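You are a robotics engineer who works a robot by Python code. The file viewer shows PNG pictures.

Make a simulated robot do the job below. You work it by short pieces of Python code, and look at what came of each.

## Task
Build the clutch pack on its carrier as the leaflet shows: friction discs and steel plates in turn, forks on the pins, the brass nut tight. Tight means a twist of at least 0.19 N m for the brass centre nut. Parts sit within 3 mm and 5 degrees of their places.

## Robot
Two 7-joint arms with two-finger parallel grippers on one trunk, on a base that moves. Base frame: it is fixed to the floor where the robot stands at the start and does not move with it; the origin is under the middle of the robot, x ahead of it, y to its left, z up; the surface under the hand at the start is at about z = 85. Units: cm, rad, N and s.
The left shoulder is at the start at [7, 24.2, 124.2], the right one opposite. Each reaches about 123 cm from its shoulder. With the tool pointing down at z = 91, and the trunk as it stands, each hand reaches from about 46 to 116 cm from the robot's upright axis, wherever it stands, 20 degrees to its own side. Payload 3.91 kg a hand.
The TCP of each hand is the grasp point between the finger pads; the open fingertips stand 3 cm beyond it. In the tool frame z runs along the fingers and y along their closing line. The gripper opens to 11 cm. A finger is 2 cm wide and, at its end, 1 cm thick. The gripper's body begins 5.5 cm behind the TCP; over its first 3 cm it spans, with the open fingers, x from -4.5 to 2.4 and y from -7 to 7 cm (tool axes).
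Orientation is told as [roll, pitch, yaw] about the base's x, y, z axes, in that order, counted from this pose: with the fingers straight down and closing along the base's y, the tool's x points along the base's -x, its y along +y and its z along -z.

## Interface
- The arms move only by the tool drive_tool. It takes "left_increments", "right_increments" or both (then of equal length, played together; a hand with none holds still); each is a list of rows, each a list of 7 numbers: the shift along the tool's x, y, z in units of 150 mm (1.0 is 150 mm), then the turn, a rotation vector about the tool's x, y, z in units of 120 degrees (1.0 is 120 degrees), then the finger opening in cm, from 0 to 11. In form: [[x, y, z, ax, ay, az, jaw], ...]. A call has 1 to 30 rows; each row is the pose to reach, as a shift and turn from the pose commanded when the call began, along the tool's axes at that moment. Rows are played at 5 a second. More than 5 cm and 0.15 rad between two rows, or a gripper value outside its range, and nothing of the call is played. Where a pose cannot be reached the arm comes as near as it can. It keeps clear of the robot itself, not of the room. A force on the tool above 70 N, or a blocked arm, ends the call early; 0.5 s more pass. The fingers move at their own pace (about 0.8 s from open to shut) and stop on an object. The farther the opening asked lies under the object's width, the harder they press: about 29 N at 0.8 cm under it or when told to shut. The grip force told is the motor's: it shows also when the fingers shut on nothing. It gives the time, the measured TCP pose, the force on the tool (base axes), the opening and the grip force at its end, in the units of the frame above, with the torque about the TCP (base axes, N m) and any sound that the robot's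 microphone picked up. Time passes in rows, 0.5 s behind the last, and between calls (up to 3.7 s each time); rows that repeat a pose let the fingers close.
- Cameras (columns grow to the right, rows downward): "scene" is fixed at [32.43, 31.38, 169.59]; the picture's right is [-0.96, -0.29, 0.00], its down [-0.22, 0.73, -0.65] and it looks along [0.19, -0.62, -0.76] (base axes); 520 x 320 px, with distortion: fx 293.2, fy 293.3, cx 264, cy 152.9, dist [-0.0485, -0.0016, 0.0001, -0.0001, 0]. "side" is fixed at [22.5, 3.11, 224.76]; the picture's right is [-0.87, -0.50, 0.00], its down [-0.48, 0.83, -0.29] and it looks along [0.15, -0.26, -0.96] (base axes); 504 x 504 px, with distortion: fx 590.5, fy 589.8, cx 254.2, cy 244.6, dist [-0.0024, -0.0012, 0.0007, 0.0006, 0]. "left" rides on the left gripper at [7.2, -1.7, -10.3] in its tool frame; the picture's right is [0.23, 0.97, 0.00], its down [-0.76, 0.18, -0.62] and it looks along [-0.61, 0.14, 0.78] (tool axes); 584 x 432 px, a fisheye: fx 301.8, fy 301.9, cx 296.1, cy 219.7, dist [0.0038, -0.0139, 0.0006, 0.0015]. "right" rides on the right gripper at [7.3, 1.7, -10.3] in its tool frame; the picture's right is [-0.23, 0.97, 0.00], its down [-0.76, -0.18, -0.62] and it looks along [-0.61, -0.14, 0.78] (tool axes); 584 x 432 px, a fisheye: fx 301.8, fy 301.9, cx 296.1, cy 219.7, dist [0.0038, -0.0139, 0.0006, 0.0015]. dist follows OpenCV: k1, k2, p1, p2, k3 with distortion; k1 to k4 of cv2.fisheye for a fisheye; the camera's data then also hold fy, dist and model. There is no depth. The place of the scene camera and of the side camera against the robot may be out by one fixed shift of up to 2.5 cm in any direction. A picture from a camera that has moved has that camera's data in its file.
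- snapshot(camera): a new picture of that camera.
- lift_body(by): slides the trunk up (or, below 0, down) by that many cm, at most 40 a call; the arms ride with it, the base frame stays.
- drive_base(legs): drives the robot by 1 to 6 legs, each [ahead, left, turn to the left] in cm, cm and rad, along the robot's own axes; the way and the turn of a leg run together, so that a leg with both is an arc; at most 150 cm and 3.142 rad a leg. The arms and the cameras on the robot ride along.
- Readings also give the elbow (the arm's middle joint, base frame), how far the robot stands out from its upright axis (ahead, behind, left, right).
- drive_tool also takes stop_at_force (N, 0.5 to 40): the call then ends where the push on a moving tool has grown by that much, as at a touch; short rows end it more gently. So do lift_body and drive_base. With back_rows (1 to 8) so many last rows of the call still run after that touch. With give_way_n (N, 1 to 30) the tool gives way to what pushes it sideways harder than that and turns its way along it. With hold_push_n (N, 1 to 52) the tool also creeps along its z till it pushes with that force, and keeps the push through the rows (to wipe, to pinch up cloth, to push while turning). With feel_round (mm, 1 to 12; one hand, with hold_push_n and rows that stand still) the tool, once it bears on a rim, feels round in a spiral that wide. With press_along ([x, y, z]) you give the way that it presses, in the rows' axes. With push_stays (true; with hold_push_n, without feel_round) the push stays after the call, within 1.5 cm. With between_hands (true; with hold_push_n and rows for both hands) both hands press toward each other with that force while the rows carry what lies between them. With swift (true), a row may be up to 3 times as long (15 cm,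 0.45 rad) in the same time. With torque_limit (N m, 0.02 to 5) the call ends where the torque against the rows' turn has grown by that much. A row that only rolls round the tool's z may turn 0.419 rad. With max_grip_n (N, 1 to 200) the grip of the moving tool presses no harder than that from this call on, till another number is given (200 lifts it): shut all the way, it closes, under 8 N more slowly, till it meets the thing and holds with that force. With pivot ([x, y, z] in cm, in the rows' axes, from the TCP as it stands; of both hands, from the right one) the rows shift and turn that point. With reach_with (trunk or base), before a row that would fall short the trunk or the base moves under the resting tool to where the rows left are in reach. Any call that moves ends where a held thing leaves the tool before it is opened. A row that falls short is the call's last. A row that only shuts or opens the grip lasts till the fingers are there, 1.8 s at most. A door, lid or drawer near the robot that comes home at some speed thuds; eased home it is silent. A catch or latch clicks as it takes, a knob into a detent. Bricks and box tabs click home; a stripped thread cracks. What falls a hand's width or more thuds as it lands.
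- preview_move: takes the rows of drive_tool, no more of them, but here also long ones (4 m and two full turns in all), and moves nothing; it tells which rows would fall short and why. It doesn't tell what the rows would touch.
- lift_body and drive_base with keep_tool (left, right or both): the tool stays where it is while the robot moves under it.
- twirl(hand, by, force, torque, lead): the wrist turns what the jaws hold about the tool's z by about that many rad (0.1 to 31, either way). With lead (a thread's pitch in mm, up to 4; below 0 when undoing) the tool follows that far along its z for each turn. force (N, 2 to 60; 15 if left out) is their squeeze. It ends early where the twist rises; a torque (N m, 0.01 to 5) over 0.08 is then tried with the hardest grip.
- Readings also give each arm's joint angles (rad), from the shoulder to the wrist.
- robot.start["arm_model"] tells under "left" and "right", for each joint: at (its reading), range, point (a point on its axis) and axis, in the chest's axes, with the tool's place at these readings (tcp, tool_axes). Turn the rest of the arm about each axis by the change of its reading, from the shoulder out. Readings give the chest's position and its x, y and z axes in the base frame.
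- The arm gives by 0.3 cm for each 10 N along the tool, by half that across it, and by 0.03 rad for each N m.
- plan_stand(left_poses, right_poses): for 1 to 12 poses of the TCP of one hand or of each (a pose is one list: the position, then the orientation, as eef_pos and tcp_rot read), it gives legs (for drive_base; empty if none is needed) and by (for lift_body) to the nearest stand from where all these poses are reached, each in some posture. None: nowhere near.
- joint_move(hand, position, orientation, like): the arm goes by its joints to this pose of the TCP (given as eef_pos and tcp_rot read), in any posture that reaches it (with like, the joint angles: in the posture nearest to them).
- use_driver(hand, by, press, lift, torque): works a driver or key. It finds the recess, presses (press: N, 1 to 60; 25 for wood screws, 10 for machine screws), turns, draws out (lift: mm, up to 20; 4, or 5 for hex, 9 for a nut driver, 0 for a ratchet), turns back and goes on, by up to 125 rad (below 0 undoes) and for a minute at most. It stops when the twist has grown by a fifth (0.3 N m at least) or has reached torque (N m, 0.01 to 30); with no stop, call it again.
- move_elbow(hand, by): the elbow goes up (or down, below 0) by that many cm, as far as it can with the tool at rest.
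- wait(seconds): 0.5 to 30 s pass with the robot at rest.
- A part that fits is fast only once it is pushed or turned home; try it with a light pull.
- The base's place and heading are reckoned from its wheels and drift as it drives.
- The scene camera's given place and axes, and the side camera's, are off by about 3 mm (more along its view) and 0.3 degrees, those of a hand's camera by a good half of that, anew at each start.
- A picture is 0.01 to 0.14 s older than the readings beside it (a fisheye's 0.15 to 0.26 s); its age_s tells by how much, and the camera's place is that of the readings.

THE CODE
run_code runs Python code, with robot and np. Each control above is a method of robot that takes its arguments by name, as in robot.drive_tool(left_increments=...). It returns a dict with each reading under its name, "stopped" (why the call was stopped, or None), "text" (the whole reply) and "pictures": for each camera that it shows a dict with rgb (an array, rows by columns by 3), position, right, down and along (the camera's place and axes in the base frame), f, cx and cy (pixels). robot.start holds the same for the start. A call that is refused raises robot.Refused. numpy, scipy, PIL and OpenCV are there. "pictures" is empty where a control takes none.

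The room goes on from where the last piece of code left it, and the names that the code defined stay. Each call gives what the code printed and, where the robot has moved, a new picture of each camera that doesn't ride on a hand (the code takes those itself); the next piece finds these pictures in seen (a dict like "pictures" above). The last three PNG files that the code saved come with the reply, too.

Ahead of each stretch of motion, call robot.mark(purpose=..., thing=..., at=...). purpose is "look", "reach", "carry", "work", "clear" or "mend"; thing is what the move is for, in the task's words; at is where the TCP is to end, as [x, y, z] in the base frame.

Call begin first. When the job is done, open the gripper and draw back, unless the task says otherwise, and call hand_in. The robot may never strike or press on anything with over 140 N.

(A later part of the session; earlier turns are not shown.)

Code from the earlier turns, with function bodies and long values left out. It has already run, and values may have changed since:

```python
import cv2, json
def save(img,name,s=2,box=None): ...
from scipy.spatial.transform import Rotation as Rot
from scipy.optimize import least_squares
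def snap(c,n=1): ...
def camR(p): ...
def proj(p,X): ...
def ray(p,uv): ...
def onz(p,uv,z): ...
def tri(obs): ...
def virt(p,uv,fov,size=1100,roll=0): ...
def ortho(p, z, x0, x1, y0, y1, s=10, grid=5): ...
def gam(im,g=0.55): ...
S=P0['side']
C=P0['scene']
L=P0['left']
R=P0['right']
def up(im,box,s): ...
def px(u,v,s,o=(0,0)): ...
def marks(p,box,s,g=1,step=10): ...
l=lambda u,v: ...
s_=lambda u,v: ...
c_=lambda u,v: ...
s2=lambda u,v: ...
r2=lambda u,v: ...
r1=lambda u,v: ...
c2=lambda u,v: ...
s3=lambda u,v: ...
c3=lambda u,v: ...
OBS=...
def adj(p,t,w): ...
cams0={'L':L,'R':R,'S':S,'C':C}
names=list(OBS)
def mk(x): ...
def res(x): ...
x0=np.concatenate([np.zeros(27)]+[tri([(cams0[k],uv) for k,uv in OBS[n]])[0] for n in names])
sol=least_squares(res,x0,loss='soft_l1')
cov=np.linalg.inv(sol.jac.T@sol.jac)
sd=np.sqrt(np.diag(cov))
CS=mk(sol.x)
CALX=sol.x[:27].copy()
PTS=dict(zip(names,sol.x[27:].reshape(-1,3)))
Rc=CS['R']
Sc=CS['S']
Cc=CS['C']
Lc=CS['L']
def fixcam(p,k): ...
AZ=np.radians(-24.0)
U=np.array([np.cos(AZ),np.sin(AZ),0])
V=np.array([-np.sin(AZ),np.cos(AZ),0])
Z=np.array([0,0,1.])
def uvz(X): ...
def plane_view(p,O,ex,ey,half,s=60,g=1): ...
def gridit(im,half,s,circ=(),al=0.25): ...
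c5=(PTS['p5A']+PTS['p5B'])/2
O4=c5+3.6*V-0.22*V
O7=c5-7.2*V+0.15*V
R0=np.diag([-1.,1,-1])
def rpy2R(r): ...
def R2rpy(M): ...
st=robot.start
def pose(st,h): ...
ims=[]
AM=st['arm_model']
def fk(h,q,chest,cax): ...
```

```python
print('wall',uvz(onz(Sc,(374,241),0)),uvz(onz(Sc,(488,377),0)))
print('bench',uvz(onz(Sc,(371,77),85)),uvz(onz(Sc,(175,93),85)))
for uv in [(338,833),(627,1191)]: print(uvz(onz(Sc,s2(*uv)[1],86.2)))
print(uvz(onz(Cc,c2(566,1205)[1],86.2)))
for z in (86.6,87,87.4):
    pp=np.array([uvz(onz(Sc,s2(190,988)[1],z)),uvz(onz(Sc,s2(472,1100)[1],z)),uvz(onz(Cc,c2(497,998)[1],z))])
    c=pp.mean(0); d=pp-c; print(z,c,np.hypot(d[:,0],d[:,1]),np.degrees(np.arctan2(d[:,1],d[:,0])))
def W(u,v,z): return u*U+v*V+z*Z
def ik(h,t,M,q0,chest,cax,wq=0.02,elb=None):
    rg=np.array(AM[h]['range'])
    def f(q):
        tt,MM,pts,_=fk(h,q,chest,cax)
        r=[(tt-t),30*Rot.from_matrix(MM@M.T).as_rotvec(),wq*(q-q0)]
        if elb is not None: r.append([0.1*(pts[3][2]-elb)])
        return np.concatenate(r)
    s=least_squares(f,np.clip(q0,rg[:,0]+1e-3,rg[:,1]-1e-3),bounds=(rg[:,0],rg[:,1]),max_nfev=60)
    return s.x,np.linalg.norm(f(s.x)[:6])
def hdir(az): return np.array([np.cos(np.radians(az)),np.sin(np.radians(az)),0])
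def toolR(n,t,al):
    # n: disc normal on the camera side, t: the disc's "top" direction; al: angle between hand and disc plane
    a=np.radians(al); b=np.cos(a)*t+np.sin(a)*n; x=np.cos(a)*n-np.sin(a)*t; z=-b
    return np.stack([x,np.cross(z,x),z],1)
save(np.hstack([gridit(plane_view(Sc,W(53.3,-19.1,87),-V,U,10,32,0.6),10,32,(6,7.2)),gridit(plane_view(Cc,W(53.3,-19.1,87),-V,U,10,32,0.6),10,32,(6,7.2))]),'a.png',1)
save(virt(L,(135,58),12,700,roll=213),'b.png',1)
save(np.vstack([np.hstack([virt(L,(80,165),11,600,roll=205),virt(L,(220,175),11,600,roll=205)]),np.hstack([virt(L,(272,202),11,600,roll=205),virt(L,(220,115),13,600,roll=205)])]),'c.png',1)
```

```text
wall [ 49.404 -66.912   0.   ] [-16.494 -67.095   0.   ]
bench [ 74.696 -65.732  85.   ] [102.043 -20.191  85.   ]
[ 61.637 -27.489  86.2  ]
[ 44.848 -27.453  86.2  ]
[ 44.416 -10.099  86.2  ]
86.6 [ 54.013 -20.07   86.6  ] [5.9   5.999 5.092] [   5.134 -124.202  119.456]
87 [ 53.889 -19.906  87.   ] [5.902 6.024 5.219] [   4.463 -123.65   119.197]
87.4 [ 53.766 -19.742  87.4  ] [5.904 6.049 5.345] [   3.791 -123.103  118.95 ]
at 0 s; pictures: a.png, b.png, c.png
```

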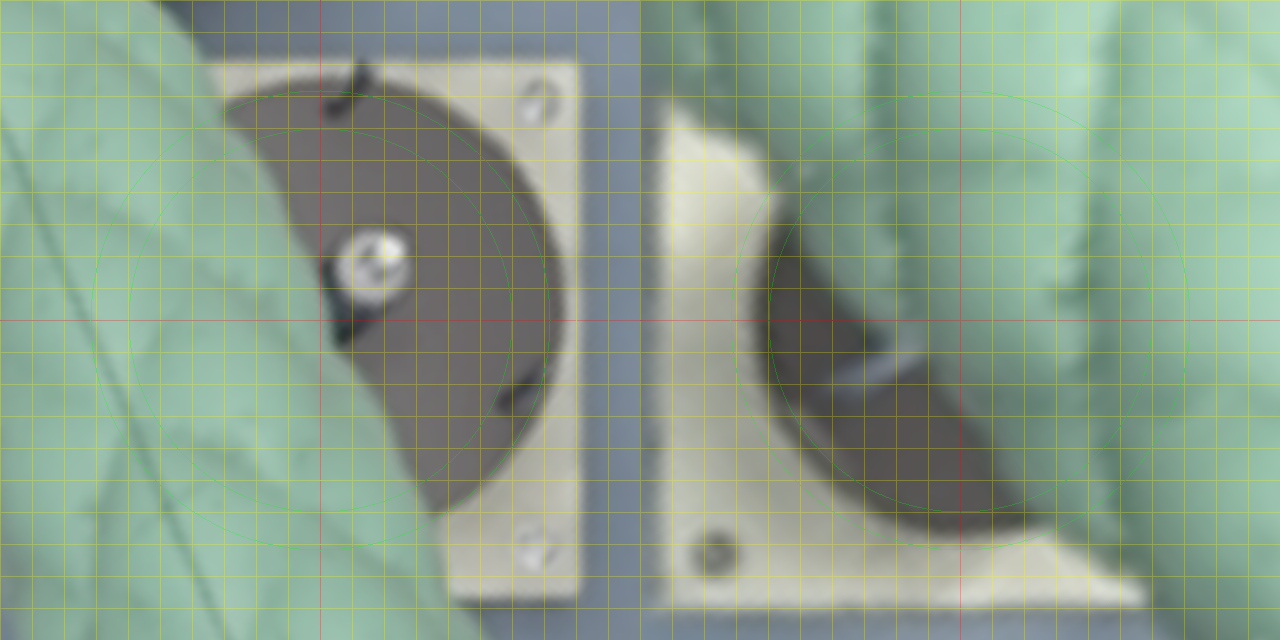

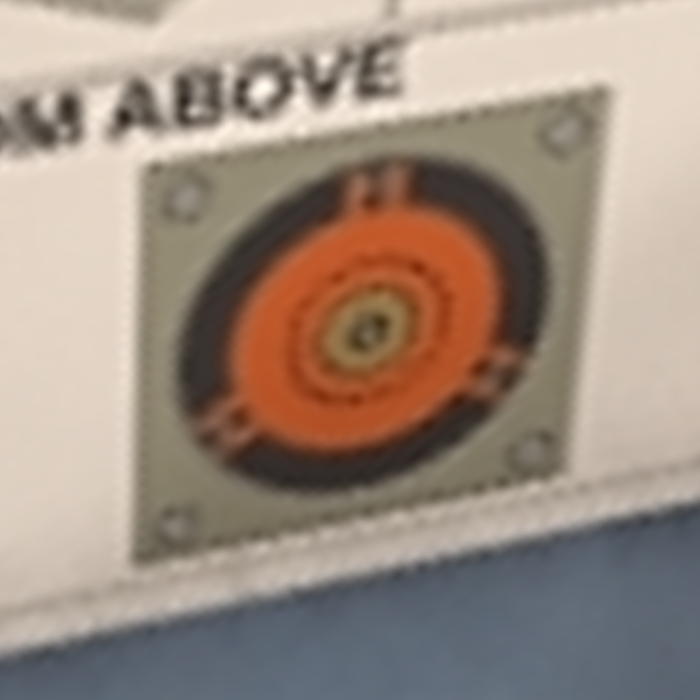

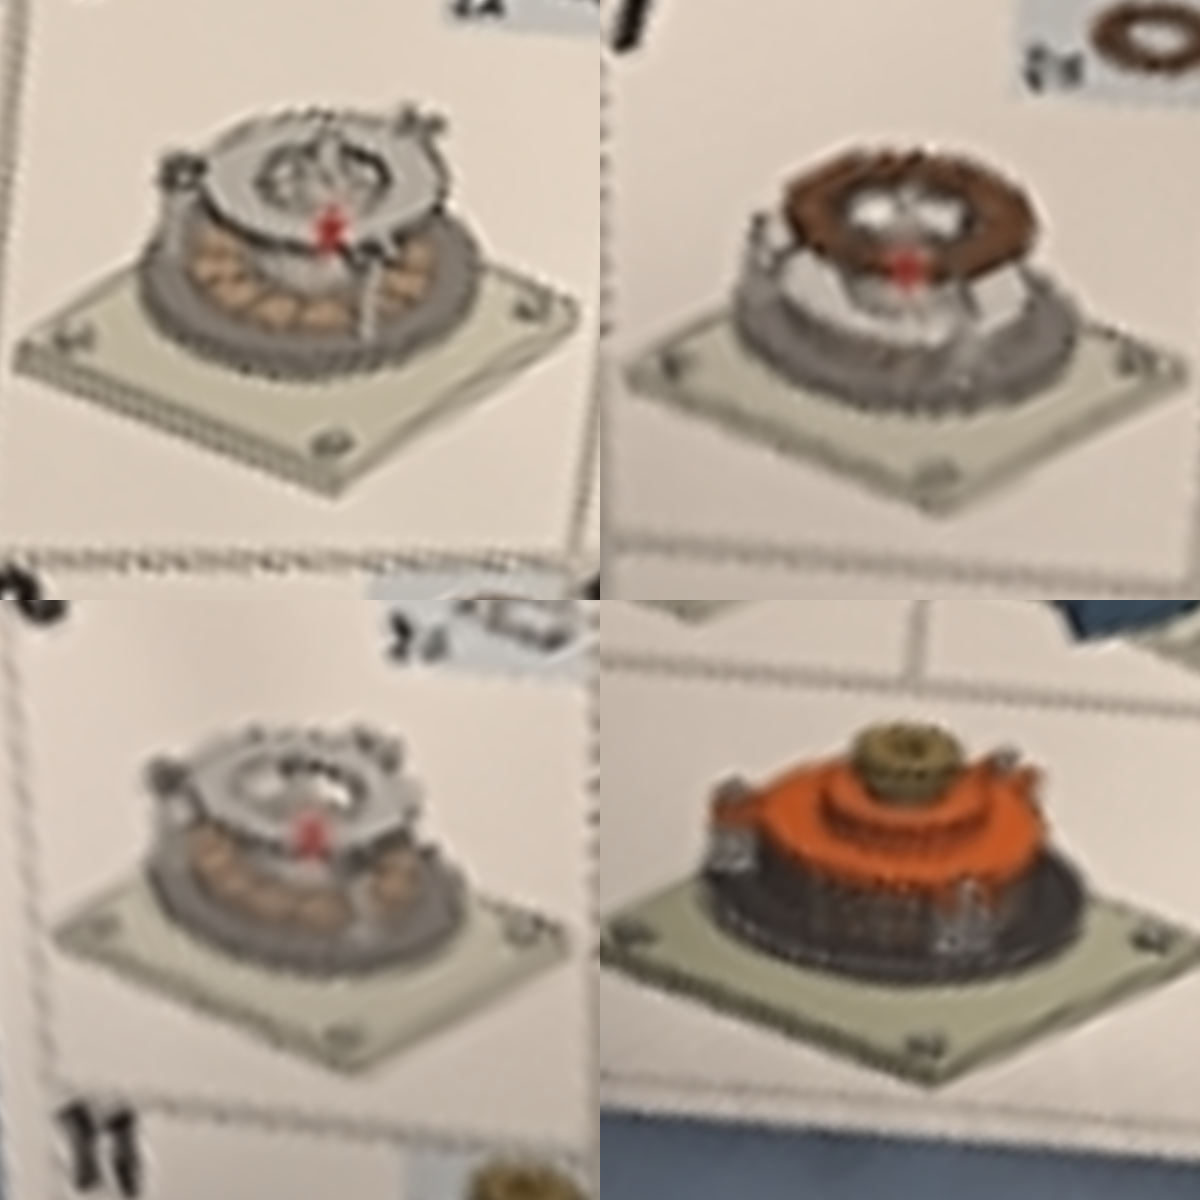

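```python
CAR=W(53.2,-19.05,88.2)
def slot(k): return W(68.2,-31.08-3.6*(k-1),91.15)
AL=28
Mp=toolR(V,Z,AL); Ml=toolR(Z,hdir(-144),AL); Ml3=toolR(Z,hdir(96),AL)
def tcp_for(c,M,g=np.array([0,0,2.3])): return c-M@g
print(R2rpy(Mp),R2rpy(Ml))
rng=np.random.default_rng(0)
def family(h,t,M,chest,cax,n=25):
    rg=np.array(AM[h]['range']); out=[]
    for i in range(n):
        q,e=ik(h,t,M,rng.uniform(rg[:,0],rg[:,1]),chest,cax)
        if e<0.1:
            pts=fk(h,q,chest,cax)[2]
            out.append((pts[3][2],q,uvz(pts[3]),np.min(np.minimum(q-rg[:,0],rg[:,1]-q))))
    return sorted(out,key=lambda o:o[0])
import time
t0=time.time()
cax=[[0.9998,0,-0.0197],[0,1,0],[0.0197,0,0.9998]]
for ch in [np.array([2.4,-0.5,124.1]),np.array([2.4,-0.5,146.1])]:
    print('chest',ch)
    for nm,c,M in [('pick1',slot(1),Mp),('lay',CAR+1.3*Z,Ml)]:
        print(nm)
        for o in family('right',tcp_for(c,M),M,ch,cax,16): print('  ',o[1],o[2],round(o[3],2))
print(time.time()-t0)
```

```text
[ 0.    -0.489 -1.99 ] [ 0.     1.082 -2.513]
chest [  2.4  -0.5 124.1]
pick1
   [ 0.601 -0.368  0.856  2.225 -1.182 -1.8    0.577] [38.606  8.774 82.78 ] 0.03
   [ 0.147  1.335 -0.325  2.225 -2.089  2.007 -0.493] [ 43.561 -64.658 111.132] 0.0
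   [ 0.743  1.467 -1.008  2.224  1.152 -1.853  2.731] [ 45.803 -64.903 119.147] 0.15
   [ 1.42   1.481 -1.721  2.224  1.188 -1.788  2.76 ] [ 46.729 -64.56  122.41 ] 0.22
   [ 2.017  1.448 -2.355  2.225 -1.918  1.719 -0.355] [ 47.702 -63.921 125.834] 0.21
   [-0.843  1.752  0.466  2.225 -1.884  1.645 -0.329] [ 48.714 -62.953 129.314] 0.29
   [ 1.91  -0.401  2.239  2.224  1.402  0.505 -2.71 ] [ 54.53   17.752 138.454] 0.0
   [-0.609  2.004  0.087  2.225 -1.773  1.375 -0.258] [ 52.192 -57.052 140.901] 0.29
   [ 2.064 -0.265  2.407  2.224  1.173  0.299 -2.557] [ 56.465  11.296 146.303] 0.14
   [ 2.08  -0.248  2.424  2.225 -2.011 -0.277  0.619] [ 56.654  10.453 147.093] 0.14
   [ 2.173 -0.131  2.529  2.224  0.58   0.153 -2.028] [ 57.713   4.409 151.758] 0.04
   [-0.661  2.566 -0.211  2.224  1.594 -0.773  2.944] [ 57.689 -33.936 157.192] 0.0
lay
   [-0.036 -0.276  1.032  2.508  1.148 -2.007  2.132] [12.235 -8.687 71.218] 0.0
   [-0.549  0.177  0.691  2.508 -1.803  1.314 -0.779] [ -1.098 -40.364  77.894] 0.01
   [-0.625  0.27   0.655  2.508 -1.784  1.19  -0.75 ] [ -1.547 -45.774  80.988] 0.01
   [-0.818  0.52   0.594  2.508  1.392 -0.869  2.466] [  0.085 -58.196  90.925] 0.01
   [-0.875  0.592  0.585  2.508 -1.744  0.778 -0.654] [  1.237 -61.173  94.141] 0.01
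   [-0.993  0.733  0.583  2.508  1.399 -0.599  2.537] [  4.369 -66.17  100.783] 0.01
   [-1.152  0.893  0.613  2.508 -1.766  0.396 -0.526] [  9.164 -70.32  108.67 ] 0.0
   [ 1.714  2.057 -2.405  2.508 -1.993  0.147 -0.233] [ 16.732 -72.934 118.501] 0.01
   [ 0.742  1.857 -1.668  2.508 -1.336 -0.292 -0.784] [ 31.487 -70.652 132.787] 0.01
   [2.72  1.105 2.38  2.508 1.743 0.748 2.546] [ 48.096 -59.443 143.172] 0.01
   [ 2.365  0.859  2.539  2.508 -1.372 -1.076 -0.519] [ 58.329 -47.075 145.942] 0.01
chest [  2.4  -0.5 146.1]
pick1
   [-0.132  0.81  -0.116  2.002  0.411 -1.992  2.283] [ 31.694 -55.31  108.538] 0.01
   [ 0.407  1.27  -0.985  2.002  0.857 -1.653  2.748] [ 46.457 -61.666 129.621] 0.25
   [ 0.493  1.285 -1.088  2.002  0.876 -1.629  2.768] [ 47.321 -61.518 130.826] 0.23
   [ 0.989  1.312 -1.664  2.002  0.958 -1.515  2.856] [ 51.287 -60.143 136.315] 0.15
   [ 1.471 -0.401  2.232  2.002  1.808  0.529 -2.767] [ 55.891  18.284 138.345] 0.0
   [ 1.569 -0.321  2.355  2.002  1.793  0.402 -2.833] [ 59.051  15.462 142.941] 0.08
   [ 1.551  1.235 -2.332  2.002  1.053 -1.352  2.96 ] [ 56.298 -56.625 143.15 ] 0.04
   [ 1.579  1.226 -2.369  2.002 -2.082  1.34  -0.174] [ 56.648 -56.294 143.637] 0.2
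   [ 1.652 -0.232  2.464  2.002  1.803  0.277 -2.92 ] [ 61.858  11.914 147.08 ] 0.08
lay
   [-0.292 -0.309  0.87   2.151  1.124 -1.609  1.727] [ -0.3   -11.989  95.419] 0.09
   [-0.329 -0.278  0.83   2.151  1.147 -1.563  1.748] [ -1.401 -14.174  95.558] 0.12
   [-0.703  0.266  0.396  2.151  1.411 -0.883  1.96 ] [ -4.816 -46.091 104.778] 0.36
   [-0.888  0.961  0.04   2.151  1.92  -0.12   1.814] [ 15.559 -68.528 124.155] 0.26
   [-0.682  1.379 -0.423  2.151 -1.618 -0.351 -0.731] [ 34.362 -69.289 135.064] 0.36
   [2.585 1.723 2.566 2.151 1.55  0.399 2.407] [ 36.4   -68.761 136.038] 0.0
   [2.585 1.723 2.566 2.151 1.55  0.399 2.407] [ 36.4   -68.761 136.038] 0.0
   [-0.497  1.431 -0.644  2.151  1.558  0.416  2.406] [ 37.098 -68.554 136.363] 0.36
   [ 2.967  1.674  2.144  2.151 -1.557 -0.472 -0.736] [ 39.48  -67.739 137.42 ] 0.0
   [ 0.256  1.483 -1.453  2.151  1.603  0.519  2.408] [ 41.421 -66.955 138.25 ] 0.36
   [ 0.338  1.483 -1.539  2.151 -1.535 -0.527 -0.733] [ 41.742 -66.813 138.377] 0.36
   [ 0.992  1.461 -2.232  2.151 -1.508 -0.598 -0.727] [ 44.654 -65.392 139.529] 0.33
   [ 1.093  1.451 -2.342  2.151  1.639  0.614  2.417] [ 45.305 -65.038 139.78 ] 0.22
   [ 1.23   1.431 -2.495  2.151 -1.492 -0.643 -0.721] [ 46.456 -64.375 140.194] 0.07
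3.134902000427246
at 0 s; pictures: none, as the robot has not moved
```

```python
def ik_sw(h,t,M,q0,chest,cax,phi):
    rg=np.array(AM[h]['range'])
    sh=fk(h,q0,chest,cax)[2][1]; w=t-19*M[:,2]; a=(w-sh)/np.linalg.norm(w-sh)
    dn=-Z+a*(a@Z); dn/=np.linalg.norm(dn); out=np.cross(dn,a)*(1 if h=='right' else -1)
    e=np.cos(np.radians(phi))*dn+np.sin(np.radians(phi))*out
    def f(q):
        tt,MM,pts,_=fk(h,q,chest,cax); d=pts[3]-sh; d=d-a*(a@d); d/=np.linalg.norm(d)
        return np.concatenate([(tt-t),30*Rot.from_matrix(MM@M.T).as_rotvec(),20*(d-e)])
    s=least_squares(f,q0,max_nfev=60); q=s.x
    return q,np.min(np.minimum(q-rg[:,0],rg[:,1]-q)),fk(h,q,chest,cax)[2]
ORG=W(50,-46,87)
for dx,dy,dz in [(0,0,22),(0,18,22)]:
    ch=np.array([2.4+dx,-0.5+dy,124.1+dz]); print('chest',ch)
    for nm,c,M,q0 in [('pick1',slot(1),Mp,[.3,.1,.3,2,-.4,-1.8,1.4]),('pick1up',slot(1)+9*Z,Mp,[.3,.1,.3,2,-.4,-1.8,1.4]),('pick7',slot(7),Mp,[.3,.1,.3,2,-.4,-1.8,1.4]),('lay',CAR+1.3*Z,Ml,[-.7,.27,.4,2.15,1.4,-.88,1.96])]:
        print(nm)
        for phi in (-50,-25,0,25,50):
            q,mg,pts=ik_sw('right',tcp_for(c,M),M,np.array(q0),ch,cax,phi)
            print('  ',phi,q,round(mg,2),uvz(pts[3]).round(0),uvz(pts[5]).round(0))
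for uv in [(157,435),(143,413),(60,497),(246,447)]: print(onz(Sc,uv,3),uvz(onz(Sc,uv,3)))
for uv in [(502,25),(560,150),(583,260)]: print(onz(Lc,uv,3),uvz(onz(Lc,uv,3)))
print(robot.preview_move(right_increments=[[0,0,-0.2,0,0,0.3,11]])['text'])
```

```text
chest [  2.4  -0.5 146.1]
pick1
   -50 [ 0.525 -0.502  1.125  2.002 -1.03  -1.394  0.787] -0.1 [ 31.  12. 104.] [ 68. -21. 110.]
   -25 [ 0.217 -0.291  0.747  2.002 -0.819 -1.698  1.015] 0.11 [24. -2. 95.] [ 68. -21. 110.]
   0 [ 0.016  0.001  0.459  2.002 -0.526 -1.937  1.32 ] 0.07 [ 21. -19.  92.] [ 68. -21. 110.]
   25 [-0.103  0.334  0.221  2.002 -0.143 -2.063  1.714] -0.06 [ 23. -37.  95.] [ 68. -21. 110.]
   50 [-0.144  0.684 -0.017  2.002  0.273 -2.038  2.142] -0.03 [ 29. -51. 104.] [ 68. -21. 110.]
pick1up
   -50 [ 0.598 -0.497  1.08   2.114 -1.104 -1.504  0.682] -0.1 [ 34.  13. 106.] [ 68. -21. 119.]
   -25 [ 0.29  -0.269  0.723  2.114 -0.89  -1.834  0.895] 0.13 [28. -1. 96.] [ 68. -21. 119.]
   0 [ 0.086  0.035  0.458  2.114 -0.574 -2.099  1.21 ] -0.09 [ 26. -19.  93.] [ 68. -21. 119.]
   25 [-0.042  0.378  0.244  2.114 -0.128 -2.236  1.656] -0.23 [ 27. -38.  96.] [ 68. -21. 119.]
   50 [-0.101  0.74   0.036  2.114  0.361 -2.189  2.144] -0.18 [ 32. -53. 106.] [ 68. -21. 119.]
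pick7
   -50 [ 0.691 -0.207  1.461  1.897 -0.913 -1.286  0.437] 0.19 [ 46.   2. 105.] [ 68. -43. 110.]
   -25 [ 0.359 -0.115  1.133  1.897 -0.713 -1.554  0.691] 0.29 [35. -8. 96.] [ 68. -43. 110.]
   0 [ 0.075  0.073  0.852  1.897 -0.448 -1.756  0.997] 0.25 [ 26. -23.  93.] [ 68. -43. 110.]
   25 [-0.158  0.325  0.624  1.897 -0.123 -1.86   1.359] 0.15 [ 20. -39.  96.] [ 68. -43. 110.]
   50 [-0.351  0.62   0.438  1.897  0.222 -1.842  1.739] 0.17 [ 20. -54. 105.] [ 68. -43. 110.]
lay
   -50 [ 0.55  -0.522  1.763  2.151  0.466 -2.242  1.097] -0.23 [ 30.  13. 104.] [ 44. -35.  99.]
   -25 [ 0.126 -0.511  1.316  2.151  0.845 -1.998  1.465] -0.11 [14.  5. 98.] [ 44. -35.  99.]
   0 [-0.24  -0.348  0.927  2.151  1.091 -1.67   1.696] 0.05 [ 1. -9. 95.] [ 44. -35.  99.]
   25 [-0.505 -0.085  0.635  2.151  1.262 -1.303  1.848] 0.32 [ -5. -27.  98.] [ 44. -35.  99.]
   50 [-0.689  0.235  0.414  2.151  1.399 -0.918  1.953] 0.36 [ -5. -45. 104.] [ 44. -35.  99.]
chest [  2.4  17.5 146.1]
pick1
   -50 [ 0.701 -0.219  1.344  1.789 -1.001 -1.31   0.603] 0.18 [ 39.  19. 105.] [ 68. -21. 110.]
   -25 [ 0.397 -0.092  1.006  1.789 -0.769 -1.583  0.827] 0.31 [30.  8. 97.] [ 68. -21. 110.]
   0 [ 0.149  0.121  0.719  1.789 -0.476 -1.789  1.114] 0.22 [23. -7. 94.] [ 68. -21. 110.]
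   25 [-0.04   0.392  0.476  1.789 -0.122 -1.894  1.462] 0.11 [ 20. -23.  97.] [ 68. -21. 110.]
   50 [-0.176  0.697  0.256  1.789  0.252 -1.871  1.831] 0.14 [ 21. -37. 105.] [ 68. -21. 110.]
pick1up
   -50 [ 0.765 -0.208  1.29   1.895 -1.056 -1.421  0.514] 0.19 [ 41.  20. 108.] [ 68. -21. 119.]
   -25 [ 0.455 -0.062  0.973  1.895 -0.818 -1.717  0.73 ] 0.29 [33.  8. 98.] [ 68. -21. 119.]
   0 [ 0.201  0.166  0.711  1.895 -0.501 -1.943  1.028] 0.06 [26. -8. 95.] [ 68. -21. 119.]
   25 [-0.001  0.446  0.498  1.895 -0.101 -2.053  1.412] -0.05 [ 23. -24.  98.] [ 68. -21. 119.]
   50 [-0.163  0.759  0.316  1.895  0.321 -2.012  1.819] -0.0 [ 23. -39. 108.] [ 68. -21. 119.]
pick7
   -50 [ 0.764  0.121  1.535  1.555 -0.938 -1.219  0.396] 0.52 [ 48.   3. 108.] [ 68. -43. 110.]
   -25 [ 0.473  0.172  1.254  1.555 -0.689 -1.45   0.619] 0.56 [ 38.  -4. 100.] [ 68. -43. 110.]
   0 [ 0.201  0.3    0.994  1.555 -0.397 -1.614  0.889] 0.39 [ 28. -15.  97.] [ 68. -43. 110.]
   25 [-0.043  0.488  0.764  1.555 -0.07  -1.688  1.198] 0.32 [ 22. -28. 100.] [ 68. -43. 110.]
   50 [-0.263  0.72   0.565  1.555  0.264 -1.657  1.514] 0.35 [ 18. -40. 108.] [ 68. -43. 110.]
lay
   -50 [ 0.648 -0.149  1.84   1.909  0.261 -2.378  0.998] -0.37 [ 37.  14. 102.] [ 44. -35.  99.]
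   -25 [ 0.303 -0.184  1.509  1.909  0.778 -2.192  1.421] -0.18 [22.  9. 95.] [ 44. -35.  99.]
   0 [-0.033 -0.108  1.187  1.909  1.124 -1.891  1.66 ] 0.12 [ 8. -1. 92.] [ 44. -35.  99.]
   25 [-0.329  0.064  0.907  1.909  1.378 -1.541  1.776] 0.47 [ -2. -15.  95.] [ 44. -35.  99.]
   50 [-0.576  0.304  0.68   1.909  1.608 -1.175  1.805] 0.58 [ -6. -30. 102.] [ 44. -35.  99.]
[52.899 23.531  3.   ] [38.755 43.012  3.   ]
[61.351 19.664  3.   ] [48.049 42.918  3.   ]
[71.09  57.541  3.   ] [41.54  81.481  3.   ]
[23.319 11.268  3.   ] [16.72  19.778  3.   ]
[30.765 75.023  3.   ] [-2.409 81.05   3.   ]
[ 72.623 153.85    3.   ] [  3.768 170.087   3.   ]
[147.553 292.687   3.   ] [ 15.75  327.398   3.   ]
every row is in reach
at 0 s; pictures: scene, side
```

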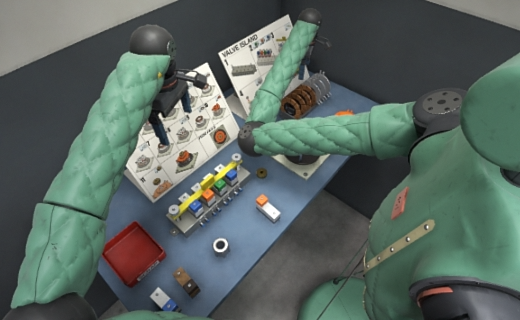

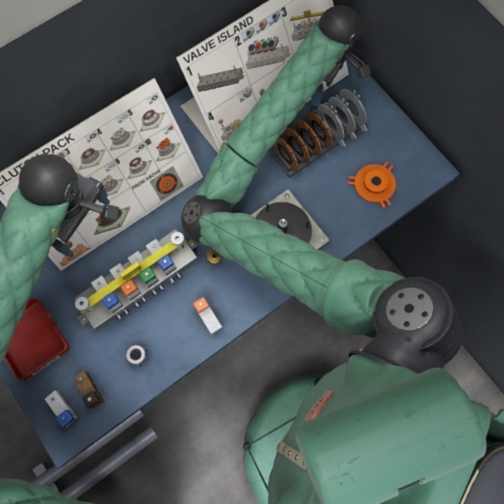

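```python
ims=[]
for p in (Sc,Cc,Lc):
    q=dict(p); q['rgb']=gam(p['rgb'],0.6); im=ortho(q,0,-70,90,-70,90,3,20)
    cv2.circle(im,(int(90*3),int(90*3)),81,(255,0,0),1); cv2.circle(im,(int(70*3),int(96*3)),81,(0,255,255),1); ims.append(im)
save(np.hstack(ims),'a.png',1)
save(np.hstack([gridit(plane_view(p,PTS['hub']-dz*Z,-np.array([0,1.,0]),np.array([1.,0,0]),4,45,0.6),4,45,(2.1,2.4)) for p,dz in ((Sc,3.6),(Cc,3.6),(Lc,3.6),(Lc,0.5))]),'b.png',1)
def downR(yaw): return rpy2R([0,0,np.radians(yaw)])
for dx,dy,dz in [(-6,20,22)]:
    ch=np.array([2.4+dx,-0.5+dy,124.1+dz]); print('chest',ch)
    for nm,c,M,q0 in [('hub',PTS['hub']-1.5*Z,downR(-30),[.3,-.1,.3,2,-.4,-1.8,0]),('hubplace',CAR+9*Z,downR(-84),[.3,.1,.3,2,-.4,-1.8,0]),('pick1',slot(1),Mp,[.3,.1,.3,2,-.4,-1.8,1.4]),('pick1up',slot(1)+9*Z,Mp,[.3,.1,.3,2,-.4,-1.8,1.4]),('pick7',slot(7),Mp,[.3,.1,.3,2,-.4,-1.8,1.4]),('lay',CAR+1.3*Z,Ml,[-.7,.27,.4,2.15,1.4,-.88,1.96]),('orange',ORG,downR(-84),[.3,.1,.3,2,-.4,-1.8,0])]:
        print(nm)
        for phi in (-25,0,25,50,90):
            q,mg,pts=ik_sw('right',tcp_for(c,M),M,np.array(q0),ch,cax,phi)
            print('  ',phi,q,round(mg,2),uvz(pts[3]).round(0),uvz(pts[5]).round(0))
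poses=[list(tcp_for(c,M))+list(R2rpy(M)) for c,M in [(PTS['hub'],downR(-30)),(CAR+9*Z,downR(-84)),(slot(1)+9*Z,Mp),(slot(7),Mp),(CAR+1.3*Z,Ml),(CAR+9*Z,Ml),(ORG,downR(-84))]]
print(robot.plan_stand(right_poses=[[float(v) for v in p] for p in poses])['text'])
```

```text
chest [ -3.6  19.5 146.1]
hub
   -25 [ 0.054 -0.353  0.119  1.92  -0.375 -1.901  0.286] 0.05 [ 2. 16. 95.] [ 49.  26. 108.]
   0 [ 0.06  -0.01  -0.151  1.92  -0.    -1.971  0.675] 0.04 [ 9.  0. 92.] [ 49.  26. 108.]
   25 [ 0.16   0.318 -0.438  1.92   0.374 -1.901  1.063] 0.11 [ 20. -13.  95.] [ 49.  26. 108.]
   50 [ 0.382  0.598 -0.808  1.92   0.686 -1.713  1.39 ] 0.29 [ 33. -21. 104.] [ 49.  26. 108.]
   90 [ 1.058  0.779 -1.69   1.92   1.034 -1.261  1.772] 0.59 [ 50. -21. 125.] [ 49.  26. 108.]
hubplace
   -25 [ 0.357 -0.175  0.987  2.087 -0.446 -2.098  0.285] -0.09 [20. 11. 96.] [ 53. -19. 119.]
   0 [ 0.083  0.063  0.727  2.087 -0.    -2.186  0.737] -0.18 [12. -6. 93.] [ 53. -19. 119.]
   25 [-0.134  0.357  0.528  2.087  0.446 -2.098  1.189] -0.09 [  9. -24.  96.] [ 53. -19. 119.]
   50 [-0.315  0.684  0.375  2.087  0.786 -1.871  1.535] 0.14 [  9. -39. 106.] [ 53. -19. 119.]
   90 [-0.613  1.241  0.231  2.087  1.126 -1.358  1.89 ] 0.43 [ 18. -53. 131.] [ 53. -19. 119.]
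pick1
   -25 [ 0.459 -0.031  0.964  1.651 -0.794 -1.576  0.894] 0.37 [28.  6. 98.] [ 68. -21. 110.]
   0 [ 0.235  0.18   0.669  1.651 -0.48  -1.774  1.162] 0.23 [22. -8. 95.] [ 68. -21. 110.]
   25 [ 0.07   0.444  0.41   1.651 -0.113 -1.871  1.489] 0.14 [ 20. -23.  98.] [ 68. -21. 110.]
   50 [-0.033  0.74   0.157  1.651  0.271 -1.845  1.833] 0.16 [ 21. -36. 107.] [ 68. -21. 110.]
   90 [ 0.098  1.223 -0.46   1.651  0.799 -1.571  2.289] 0.44 [ 29. -47. 127.] [ 68. -21. 110.]
pick1up
   -25 [ 0.515 -0.008  0.931  1.756 -0.836 -1.704  0.8  ] 0.3 [ 31.   6. 100.] [ 68. -21. 119.]
   0 [ 0.284  0.218  0.66   1.756 -0.503 -1.921  1.08 ] 0.09 [25. -9. 97.] [ 68. -21. 119.]
   25 [ 0.107  0.494  0.426  1.756 -0.094 -2.024  1.44 ] -0.02 [ 22. -25. 100.] [ 68. -21. 119.]
   50 [-0.018  0.801  0.207  1.756  0.333 -1.982  1.82 ] 0.03 [ 22. -38. 109.] [ 68. -21. 119.]
   90 [ 0.046  1.312 -0.33   1.756  0.884 -1.66   2.286] 0.35 [ 29. -49. 131.] [ 68. -21. 119.]
pick7
   -25 [ 0.522  0.227  1.19   1.418 -0.722 -1.434  0.707] 0.57 [ 34.  -7. 102.] [ 68. -43. 110.]
   0 [ 0.275  0.362  0.92   1.418 -0.412 -1.592  0.955] 0.41 [ 27. -17.  99.] [ 68. -43. 110.]
   25 [ 0.058  0.553  0.674  1.418 -0.072 -1.663  1.24 ] 0.34 [ 21. -29. 102.] [ 68. -43. 110.]
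   50 [-0.126  0.784  0.447  1.418  0.275 -1.633  1.533] 0.37 [ 18. -40. 109.] [ 68. -43. 110.]
   90 [-0.325  1.203  0.064  1.418  0.777 -1.396  1.936] 0.61 [ 22. -51. 127.] [ 68. -43. 110.]
lay
   -25 [ 0.309 -0.138  1.407  1.83   0.778 -2.099  1.477] -0.09 [17.  7. 95.] [ 44. -35.  99.]
   0 [-0.006 -0.033  1.095  1.83   1.115 -1.808  1.702] 0.2 [ 5. -4. 92.] [ 44. -35.  99.]
   25 [-0.278  0.158  0.827  1.83   1.375 -1.47   1.816] 0.54 [ -3. -19.  95.] [ 44. -35.  99.]
   50 [-0.505  0.409  0.606  1.83   1.619 -1.113  1.843] 0.65 [ -6. -33. 102.] [ 44. -35.  99.]
   90 [-0.8    0.884  0.328  1.83   2.204 -0.574  1.591] 0.35 [  1. -51. 121.] [ 44. -35.  99.]
orange
   -25 [ 0.402  0.102  1.413  1.72  -0.388 -1.866 -0.054] 0.14 [27. -3. 97.] [ 50. -46. 108.]
   0 [ 0.094  0.192  1.157  1.72  -0.    -1.933  0.3  ] 0.07 [ 15. -13.  94.] [ 50. -46. 108.]
   25 [-0.19   0.352  0.934  1.72   0.388 -1.866  0.655] 0.14 [  5. -26.  97.] [ 50. -46. 108.]
   50 [-0.454  0.565  0.751  1.721  0.722 -1.685  0.951] 0.32 [  1. -39. 105.] [ 50. -46. 108.]
   90 [-0.882  0.971  0.569  1.721  1.13  -1.246  1.277] 0.27 [  4. -53. 126.] [ 50. -46. 108.]
legs: []
by: 10.0
at 0 s; pictures: scene, side, a.png, b.png
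```

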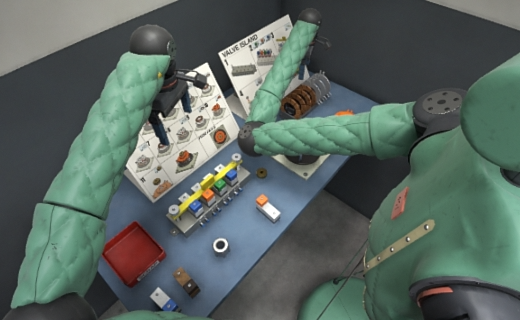

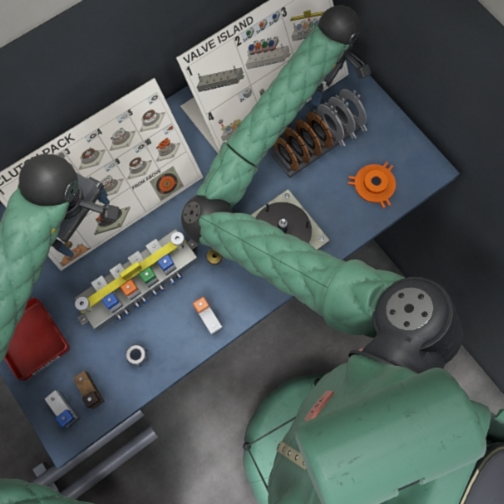

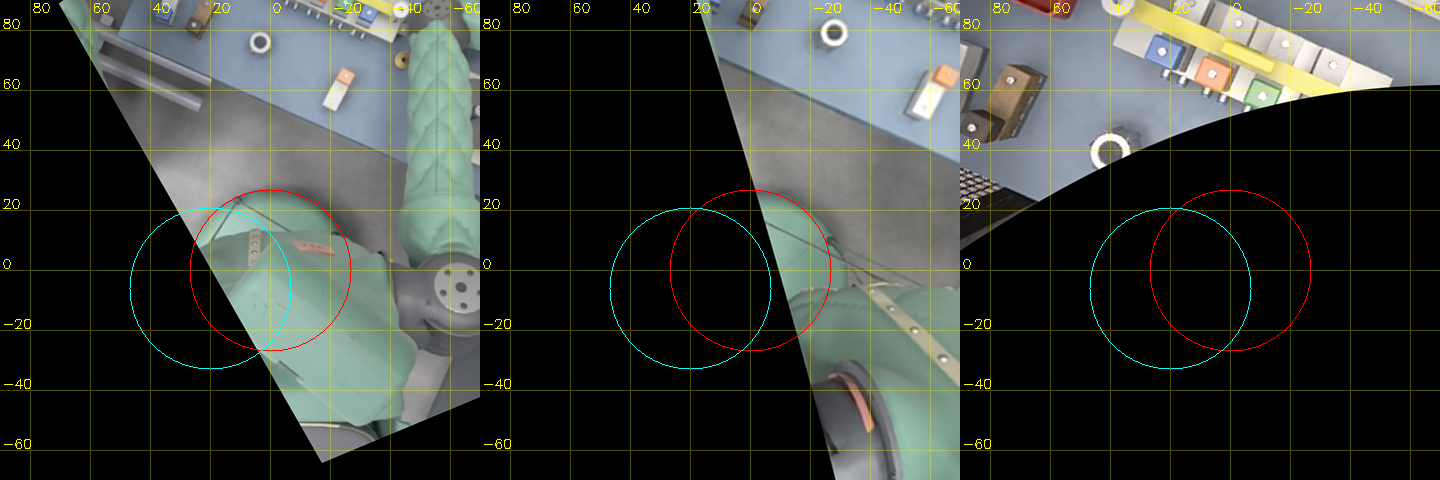

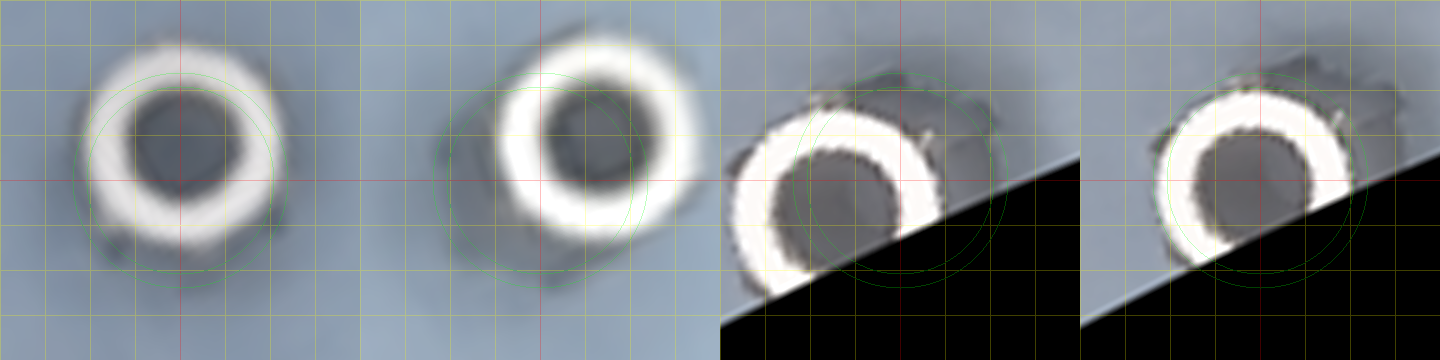

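```python
def show(r,hs=('left','right')):
    print('t',r['time'],'stopped',r['stopped'],'chest',r['chest position'])
    for h in hs: print(h,'uvz',uvz(np.array(r[h+'_eef_pos'])),r[h+'_eef_pos'],r[h+'_tcp_rot'],'F',r[h+'_contact_force'],'T',r[h+'_wrist_torque'],'w',r[h+'_width'],r[h+'_grip_force'],'\n   q',r[h+'_joint angles'],'elbow',uvz(np.array(r[h+'_elbow'])).round(0))
    for ln in r['text'].split('\n'):
        if ln.split(':')[0] not in robot.start: print('  >',ln)
robot.mark(purpose='reach',thing='splined hub',at=[64.3,6.1,120])
st=robot.lift_body(by=22,keep_tool='left'); show(st)
if not st['stopped']:
    st=robot.drive_base(legs=[[-6,18,0]]); show(st)
L1=snap('left',4);R1=snap('right',4)
save(L1['rgb'],'l.png');save(R1['rgb'],'r.png')
```

```text
t 4.0 stopped None chest [1.54, -0.33, 146.06]
left uvz [ 69.096  17.77  119.94 ] [70.35, -11.87, 119.94] [0.001, 0.002, -0.001] F [-0.2, 0.5, 0.5] T [0.0, 0.01, -0.02] w 11.01 0.0 
   q [1.414, 0.316, -1.508, 1.766, -1.723, 1.613, -1.698] elbow [ 38.  58. 138.]
right uvz [ 75.127 -48.759 121.89 ] [48.8, -75.1, 121.89] [0.001, 0.003, 0.0] F [0.3, 0.3, -0.2] T [-0.02, -0.03, 0.04] w 11.01 0.0 
   q [1.068, 0.035, 1.267, 1.944, -1.166, -2.021, -1.805] elbow [ 62.  -5. 121.]
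t 8.1 stopped stopped in leg 1: the robot was blocked (the scanner: something stands in an arm's way); the commanded pose is now the measured one chest [-0.79, 6.23, 146.1]
left uvz [ 64.257  22.983 119.88 ] [68.05, -5.14, 119.88] [0.001, 0.002, -0.001] F [-1.0, 0.0, 0.1] T [0.02, -0.03, -0.04] w 11.01 0.0 
   q [1.415, 0.316, -1.508, 1.768, -1.723, 1.613, -1.698] elbow [ 34.  63. 138.]
right uvz [ 70.467 -43.357 121.82 ] [46.74, -68.27, 121.82] [0.001, 0.003, 0.0] F [0.3, -0.4, -0.3] T [-0.01, -0.04, -0.01] w 11.01 0.1 
   q [1.068, 0.033, 1.267, 1.946, -1.166, -2.021, -1.805] elbow [ 57.   0. 121.]
  > stops so far: 1
  > stopped in leg 1: the robot was blocked (the scanner: something stands in an arm's way); the commanded pose is now the measured one
at 8 s; pictures: scene, side, l.png, r.png
```

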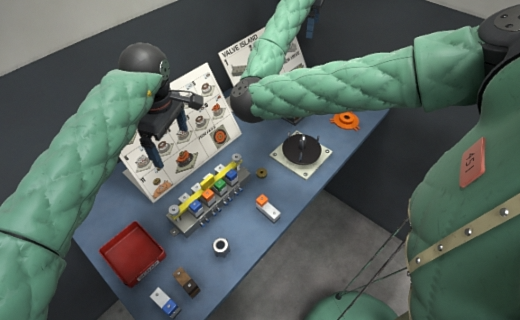

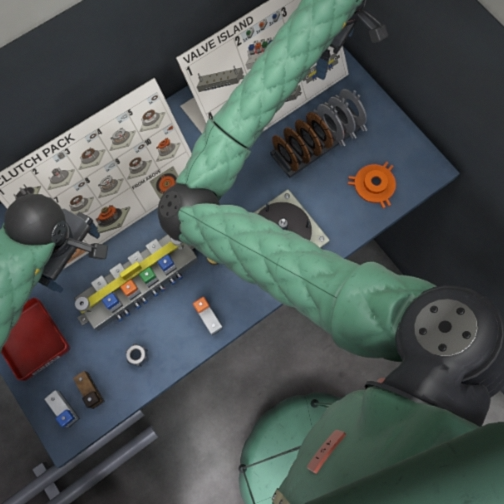

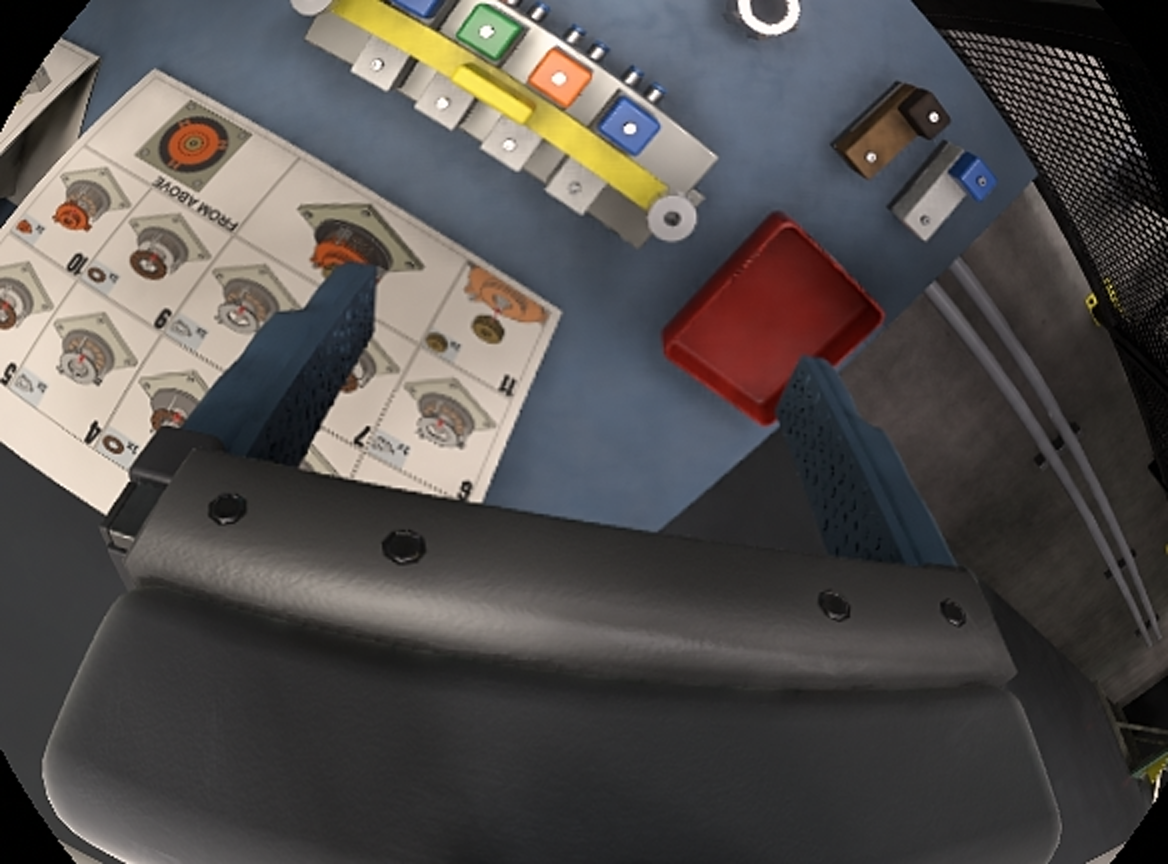

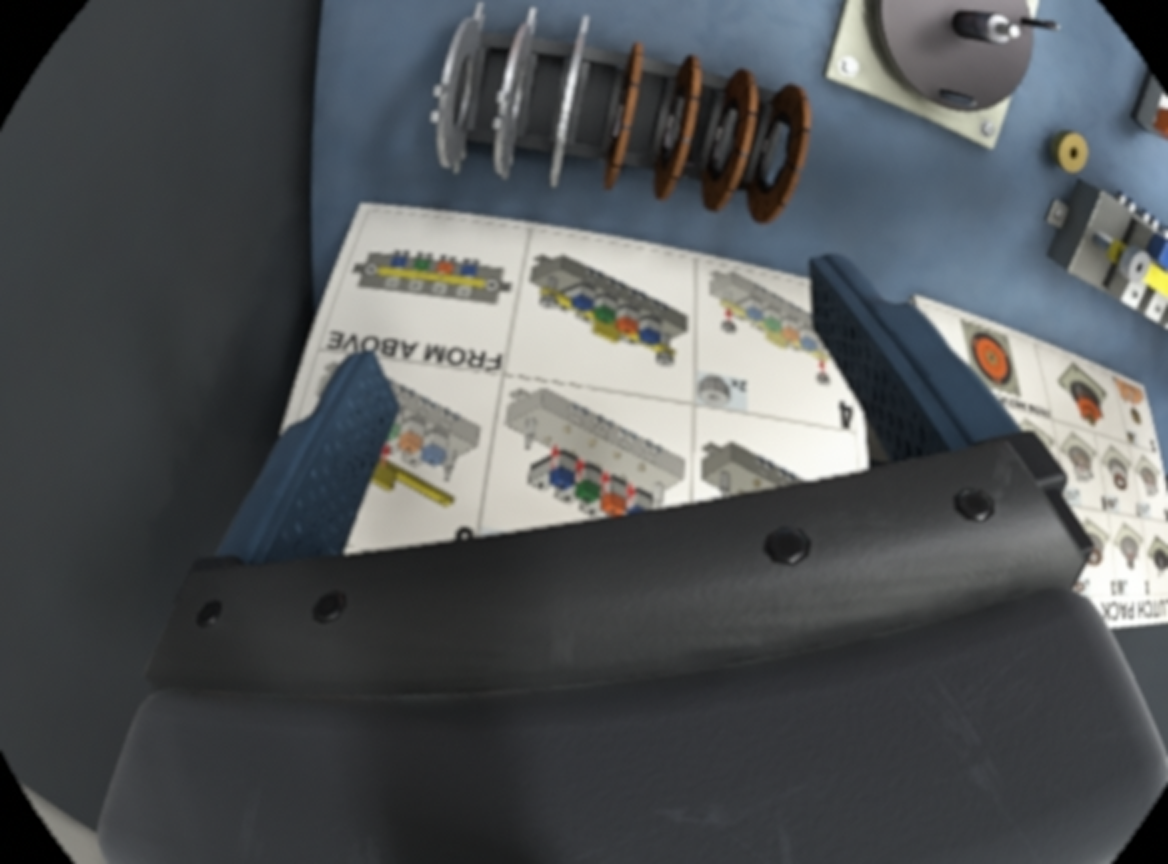

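```python
print(st['text'])
save(np.hstack([marks(L,(440,0,584,432),3,0.45,20),marks(L1,(440,0,584,432),3,0.45,20)]),'a.png',1)
S1=fixcam(snap('side',6),'S');C1=fixcam(snap('scene',6),'C')
save(virt(S1,(70,165),16,1200,roll=-30),'b.png',1)
save(marks(C1,(270,100,370,190),12,0.7),'c.png',1)
```

```text
time: 8.1
left_eef_pos: [68.05, -5.14, 119.88]
left_tcp_rot: [0.001, 0.002, -0.001]
left_contact_force: [-1.0, 0.0, 0.1]
left_wrist_torque: [0.02, -0.03, -0.04]
left_width: 11.01
left_grip_force: 0.0
left_joint angles: [1.415, 0.316, -1.508, 1.768, -1.723, 1.613, -1.698]
left_elbow: [56.78, 44.21, 138.01]
right_eef_pos: [46.74, -68.27, 121.82]
right_tcp_rot: [0.001, 0.003, 0.0]
right_contact_force: [0.3, -0.4, -0.3]
right_wrist_torque: [-0.01, -0.04, -0.01]
right_width: 11.01
right_grip_force: 0.1
right_joint angles: [1.068, 0.033, 1.267, 1.946, -1.166, -2.021, -1.805]
right_elbow: [52.59, -23.16, 121.16]
trunk travel left (down, up): [-90.6, 3.4]
robot x, y, heading: [-2.34, 6.44, 0.001]
stands out: [75.2, 27.0, 44.1, 82.0]
chest position: [-0.79, 6.23, 146.1]
chest axes: [[0.9999, 0.0007, -0.0103], [-0.0007, 1.0, 0.0023], [0.0103, -0.0023, 0.9999]]
stops so far: 1
stopped in leg 1: the robot was blocked (the scanner: something stands in an arm's way); the commanded pose is now the measured one
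at 8 s; pictures: a.png, b.png, c.png
```

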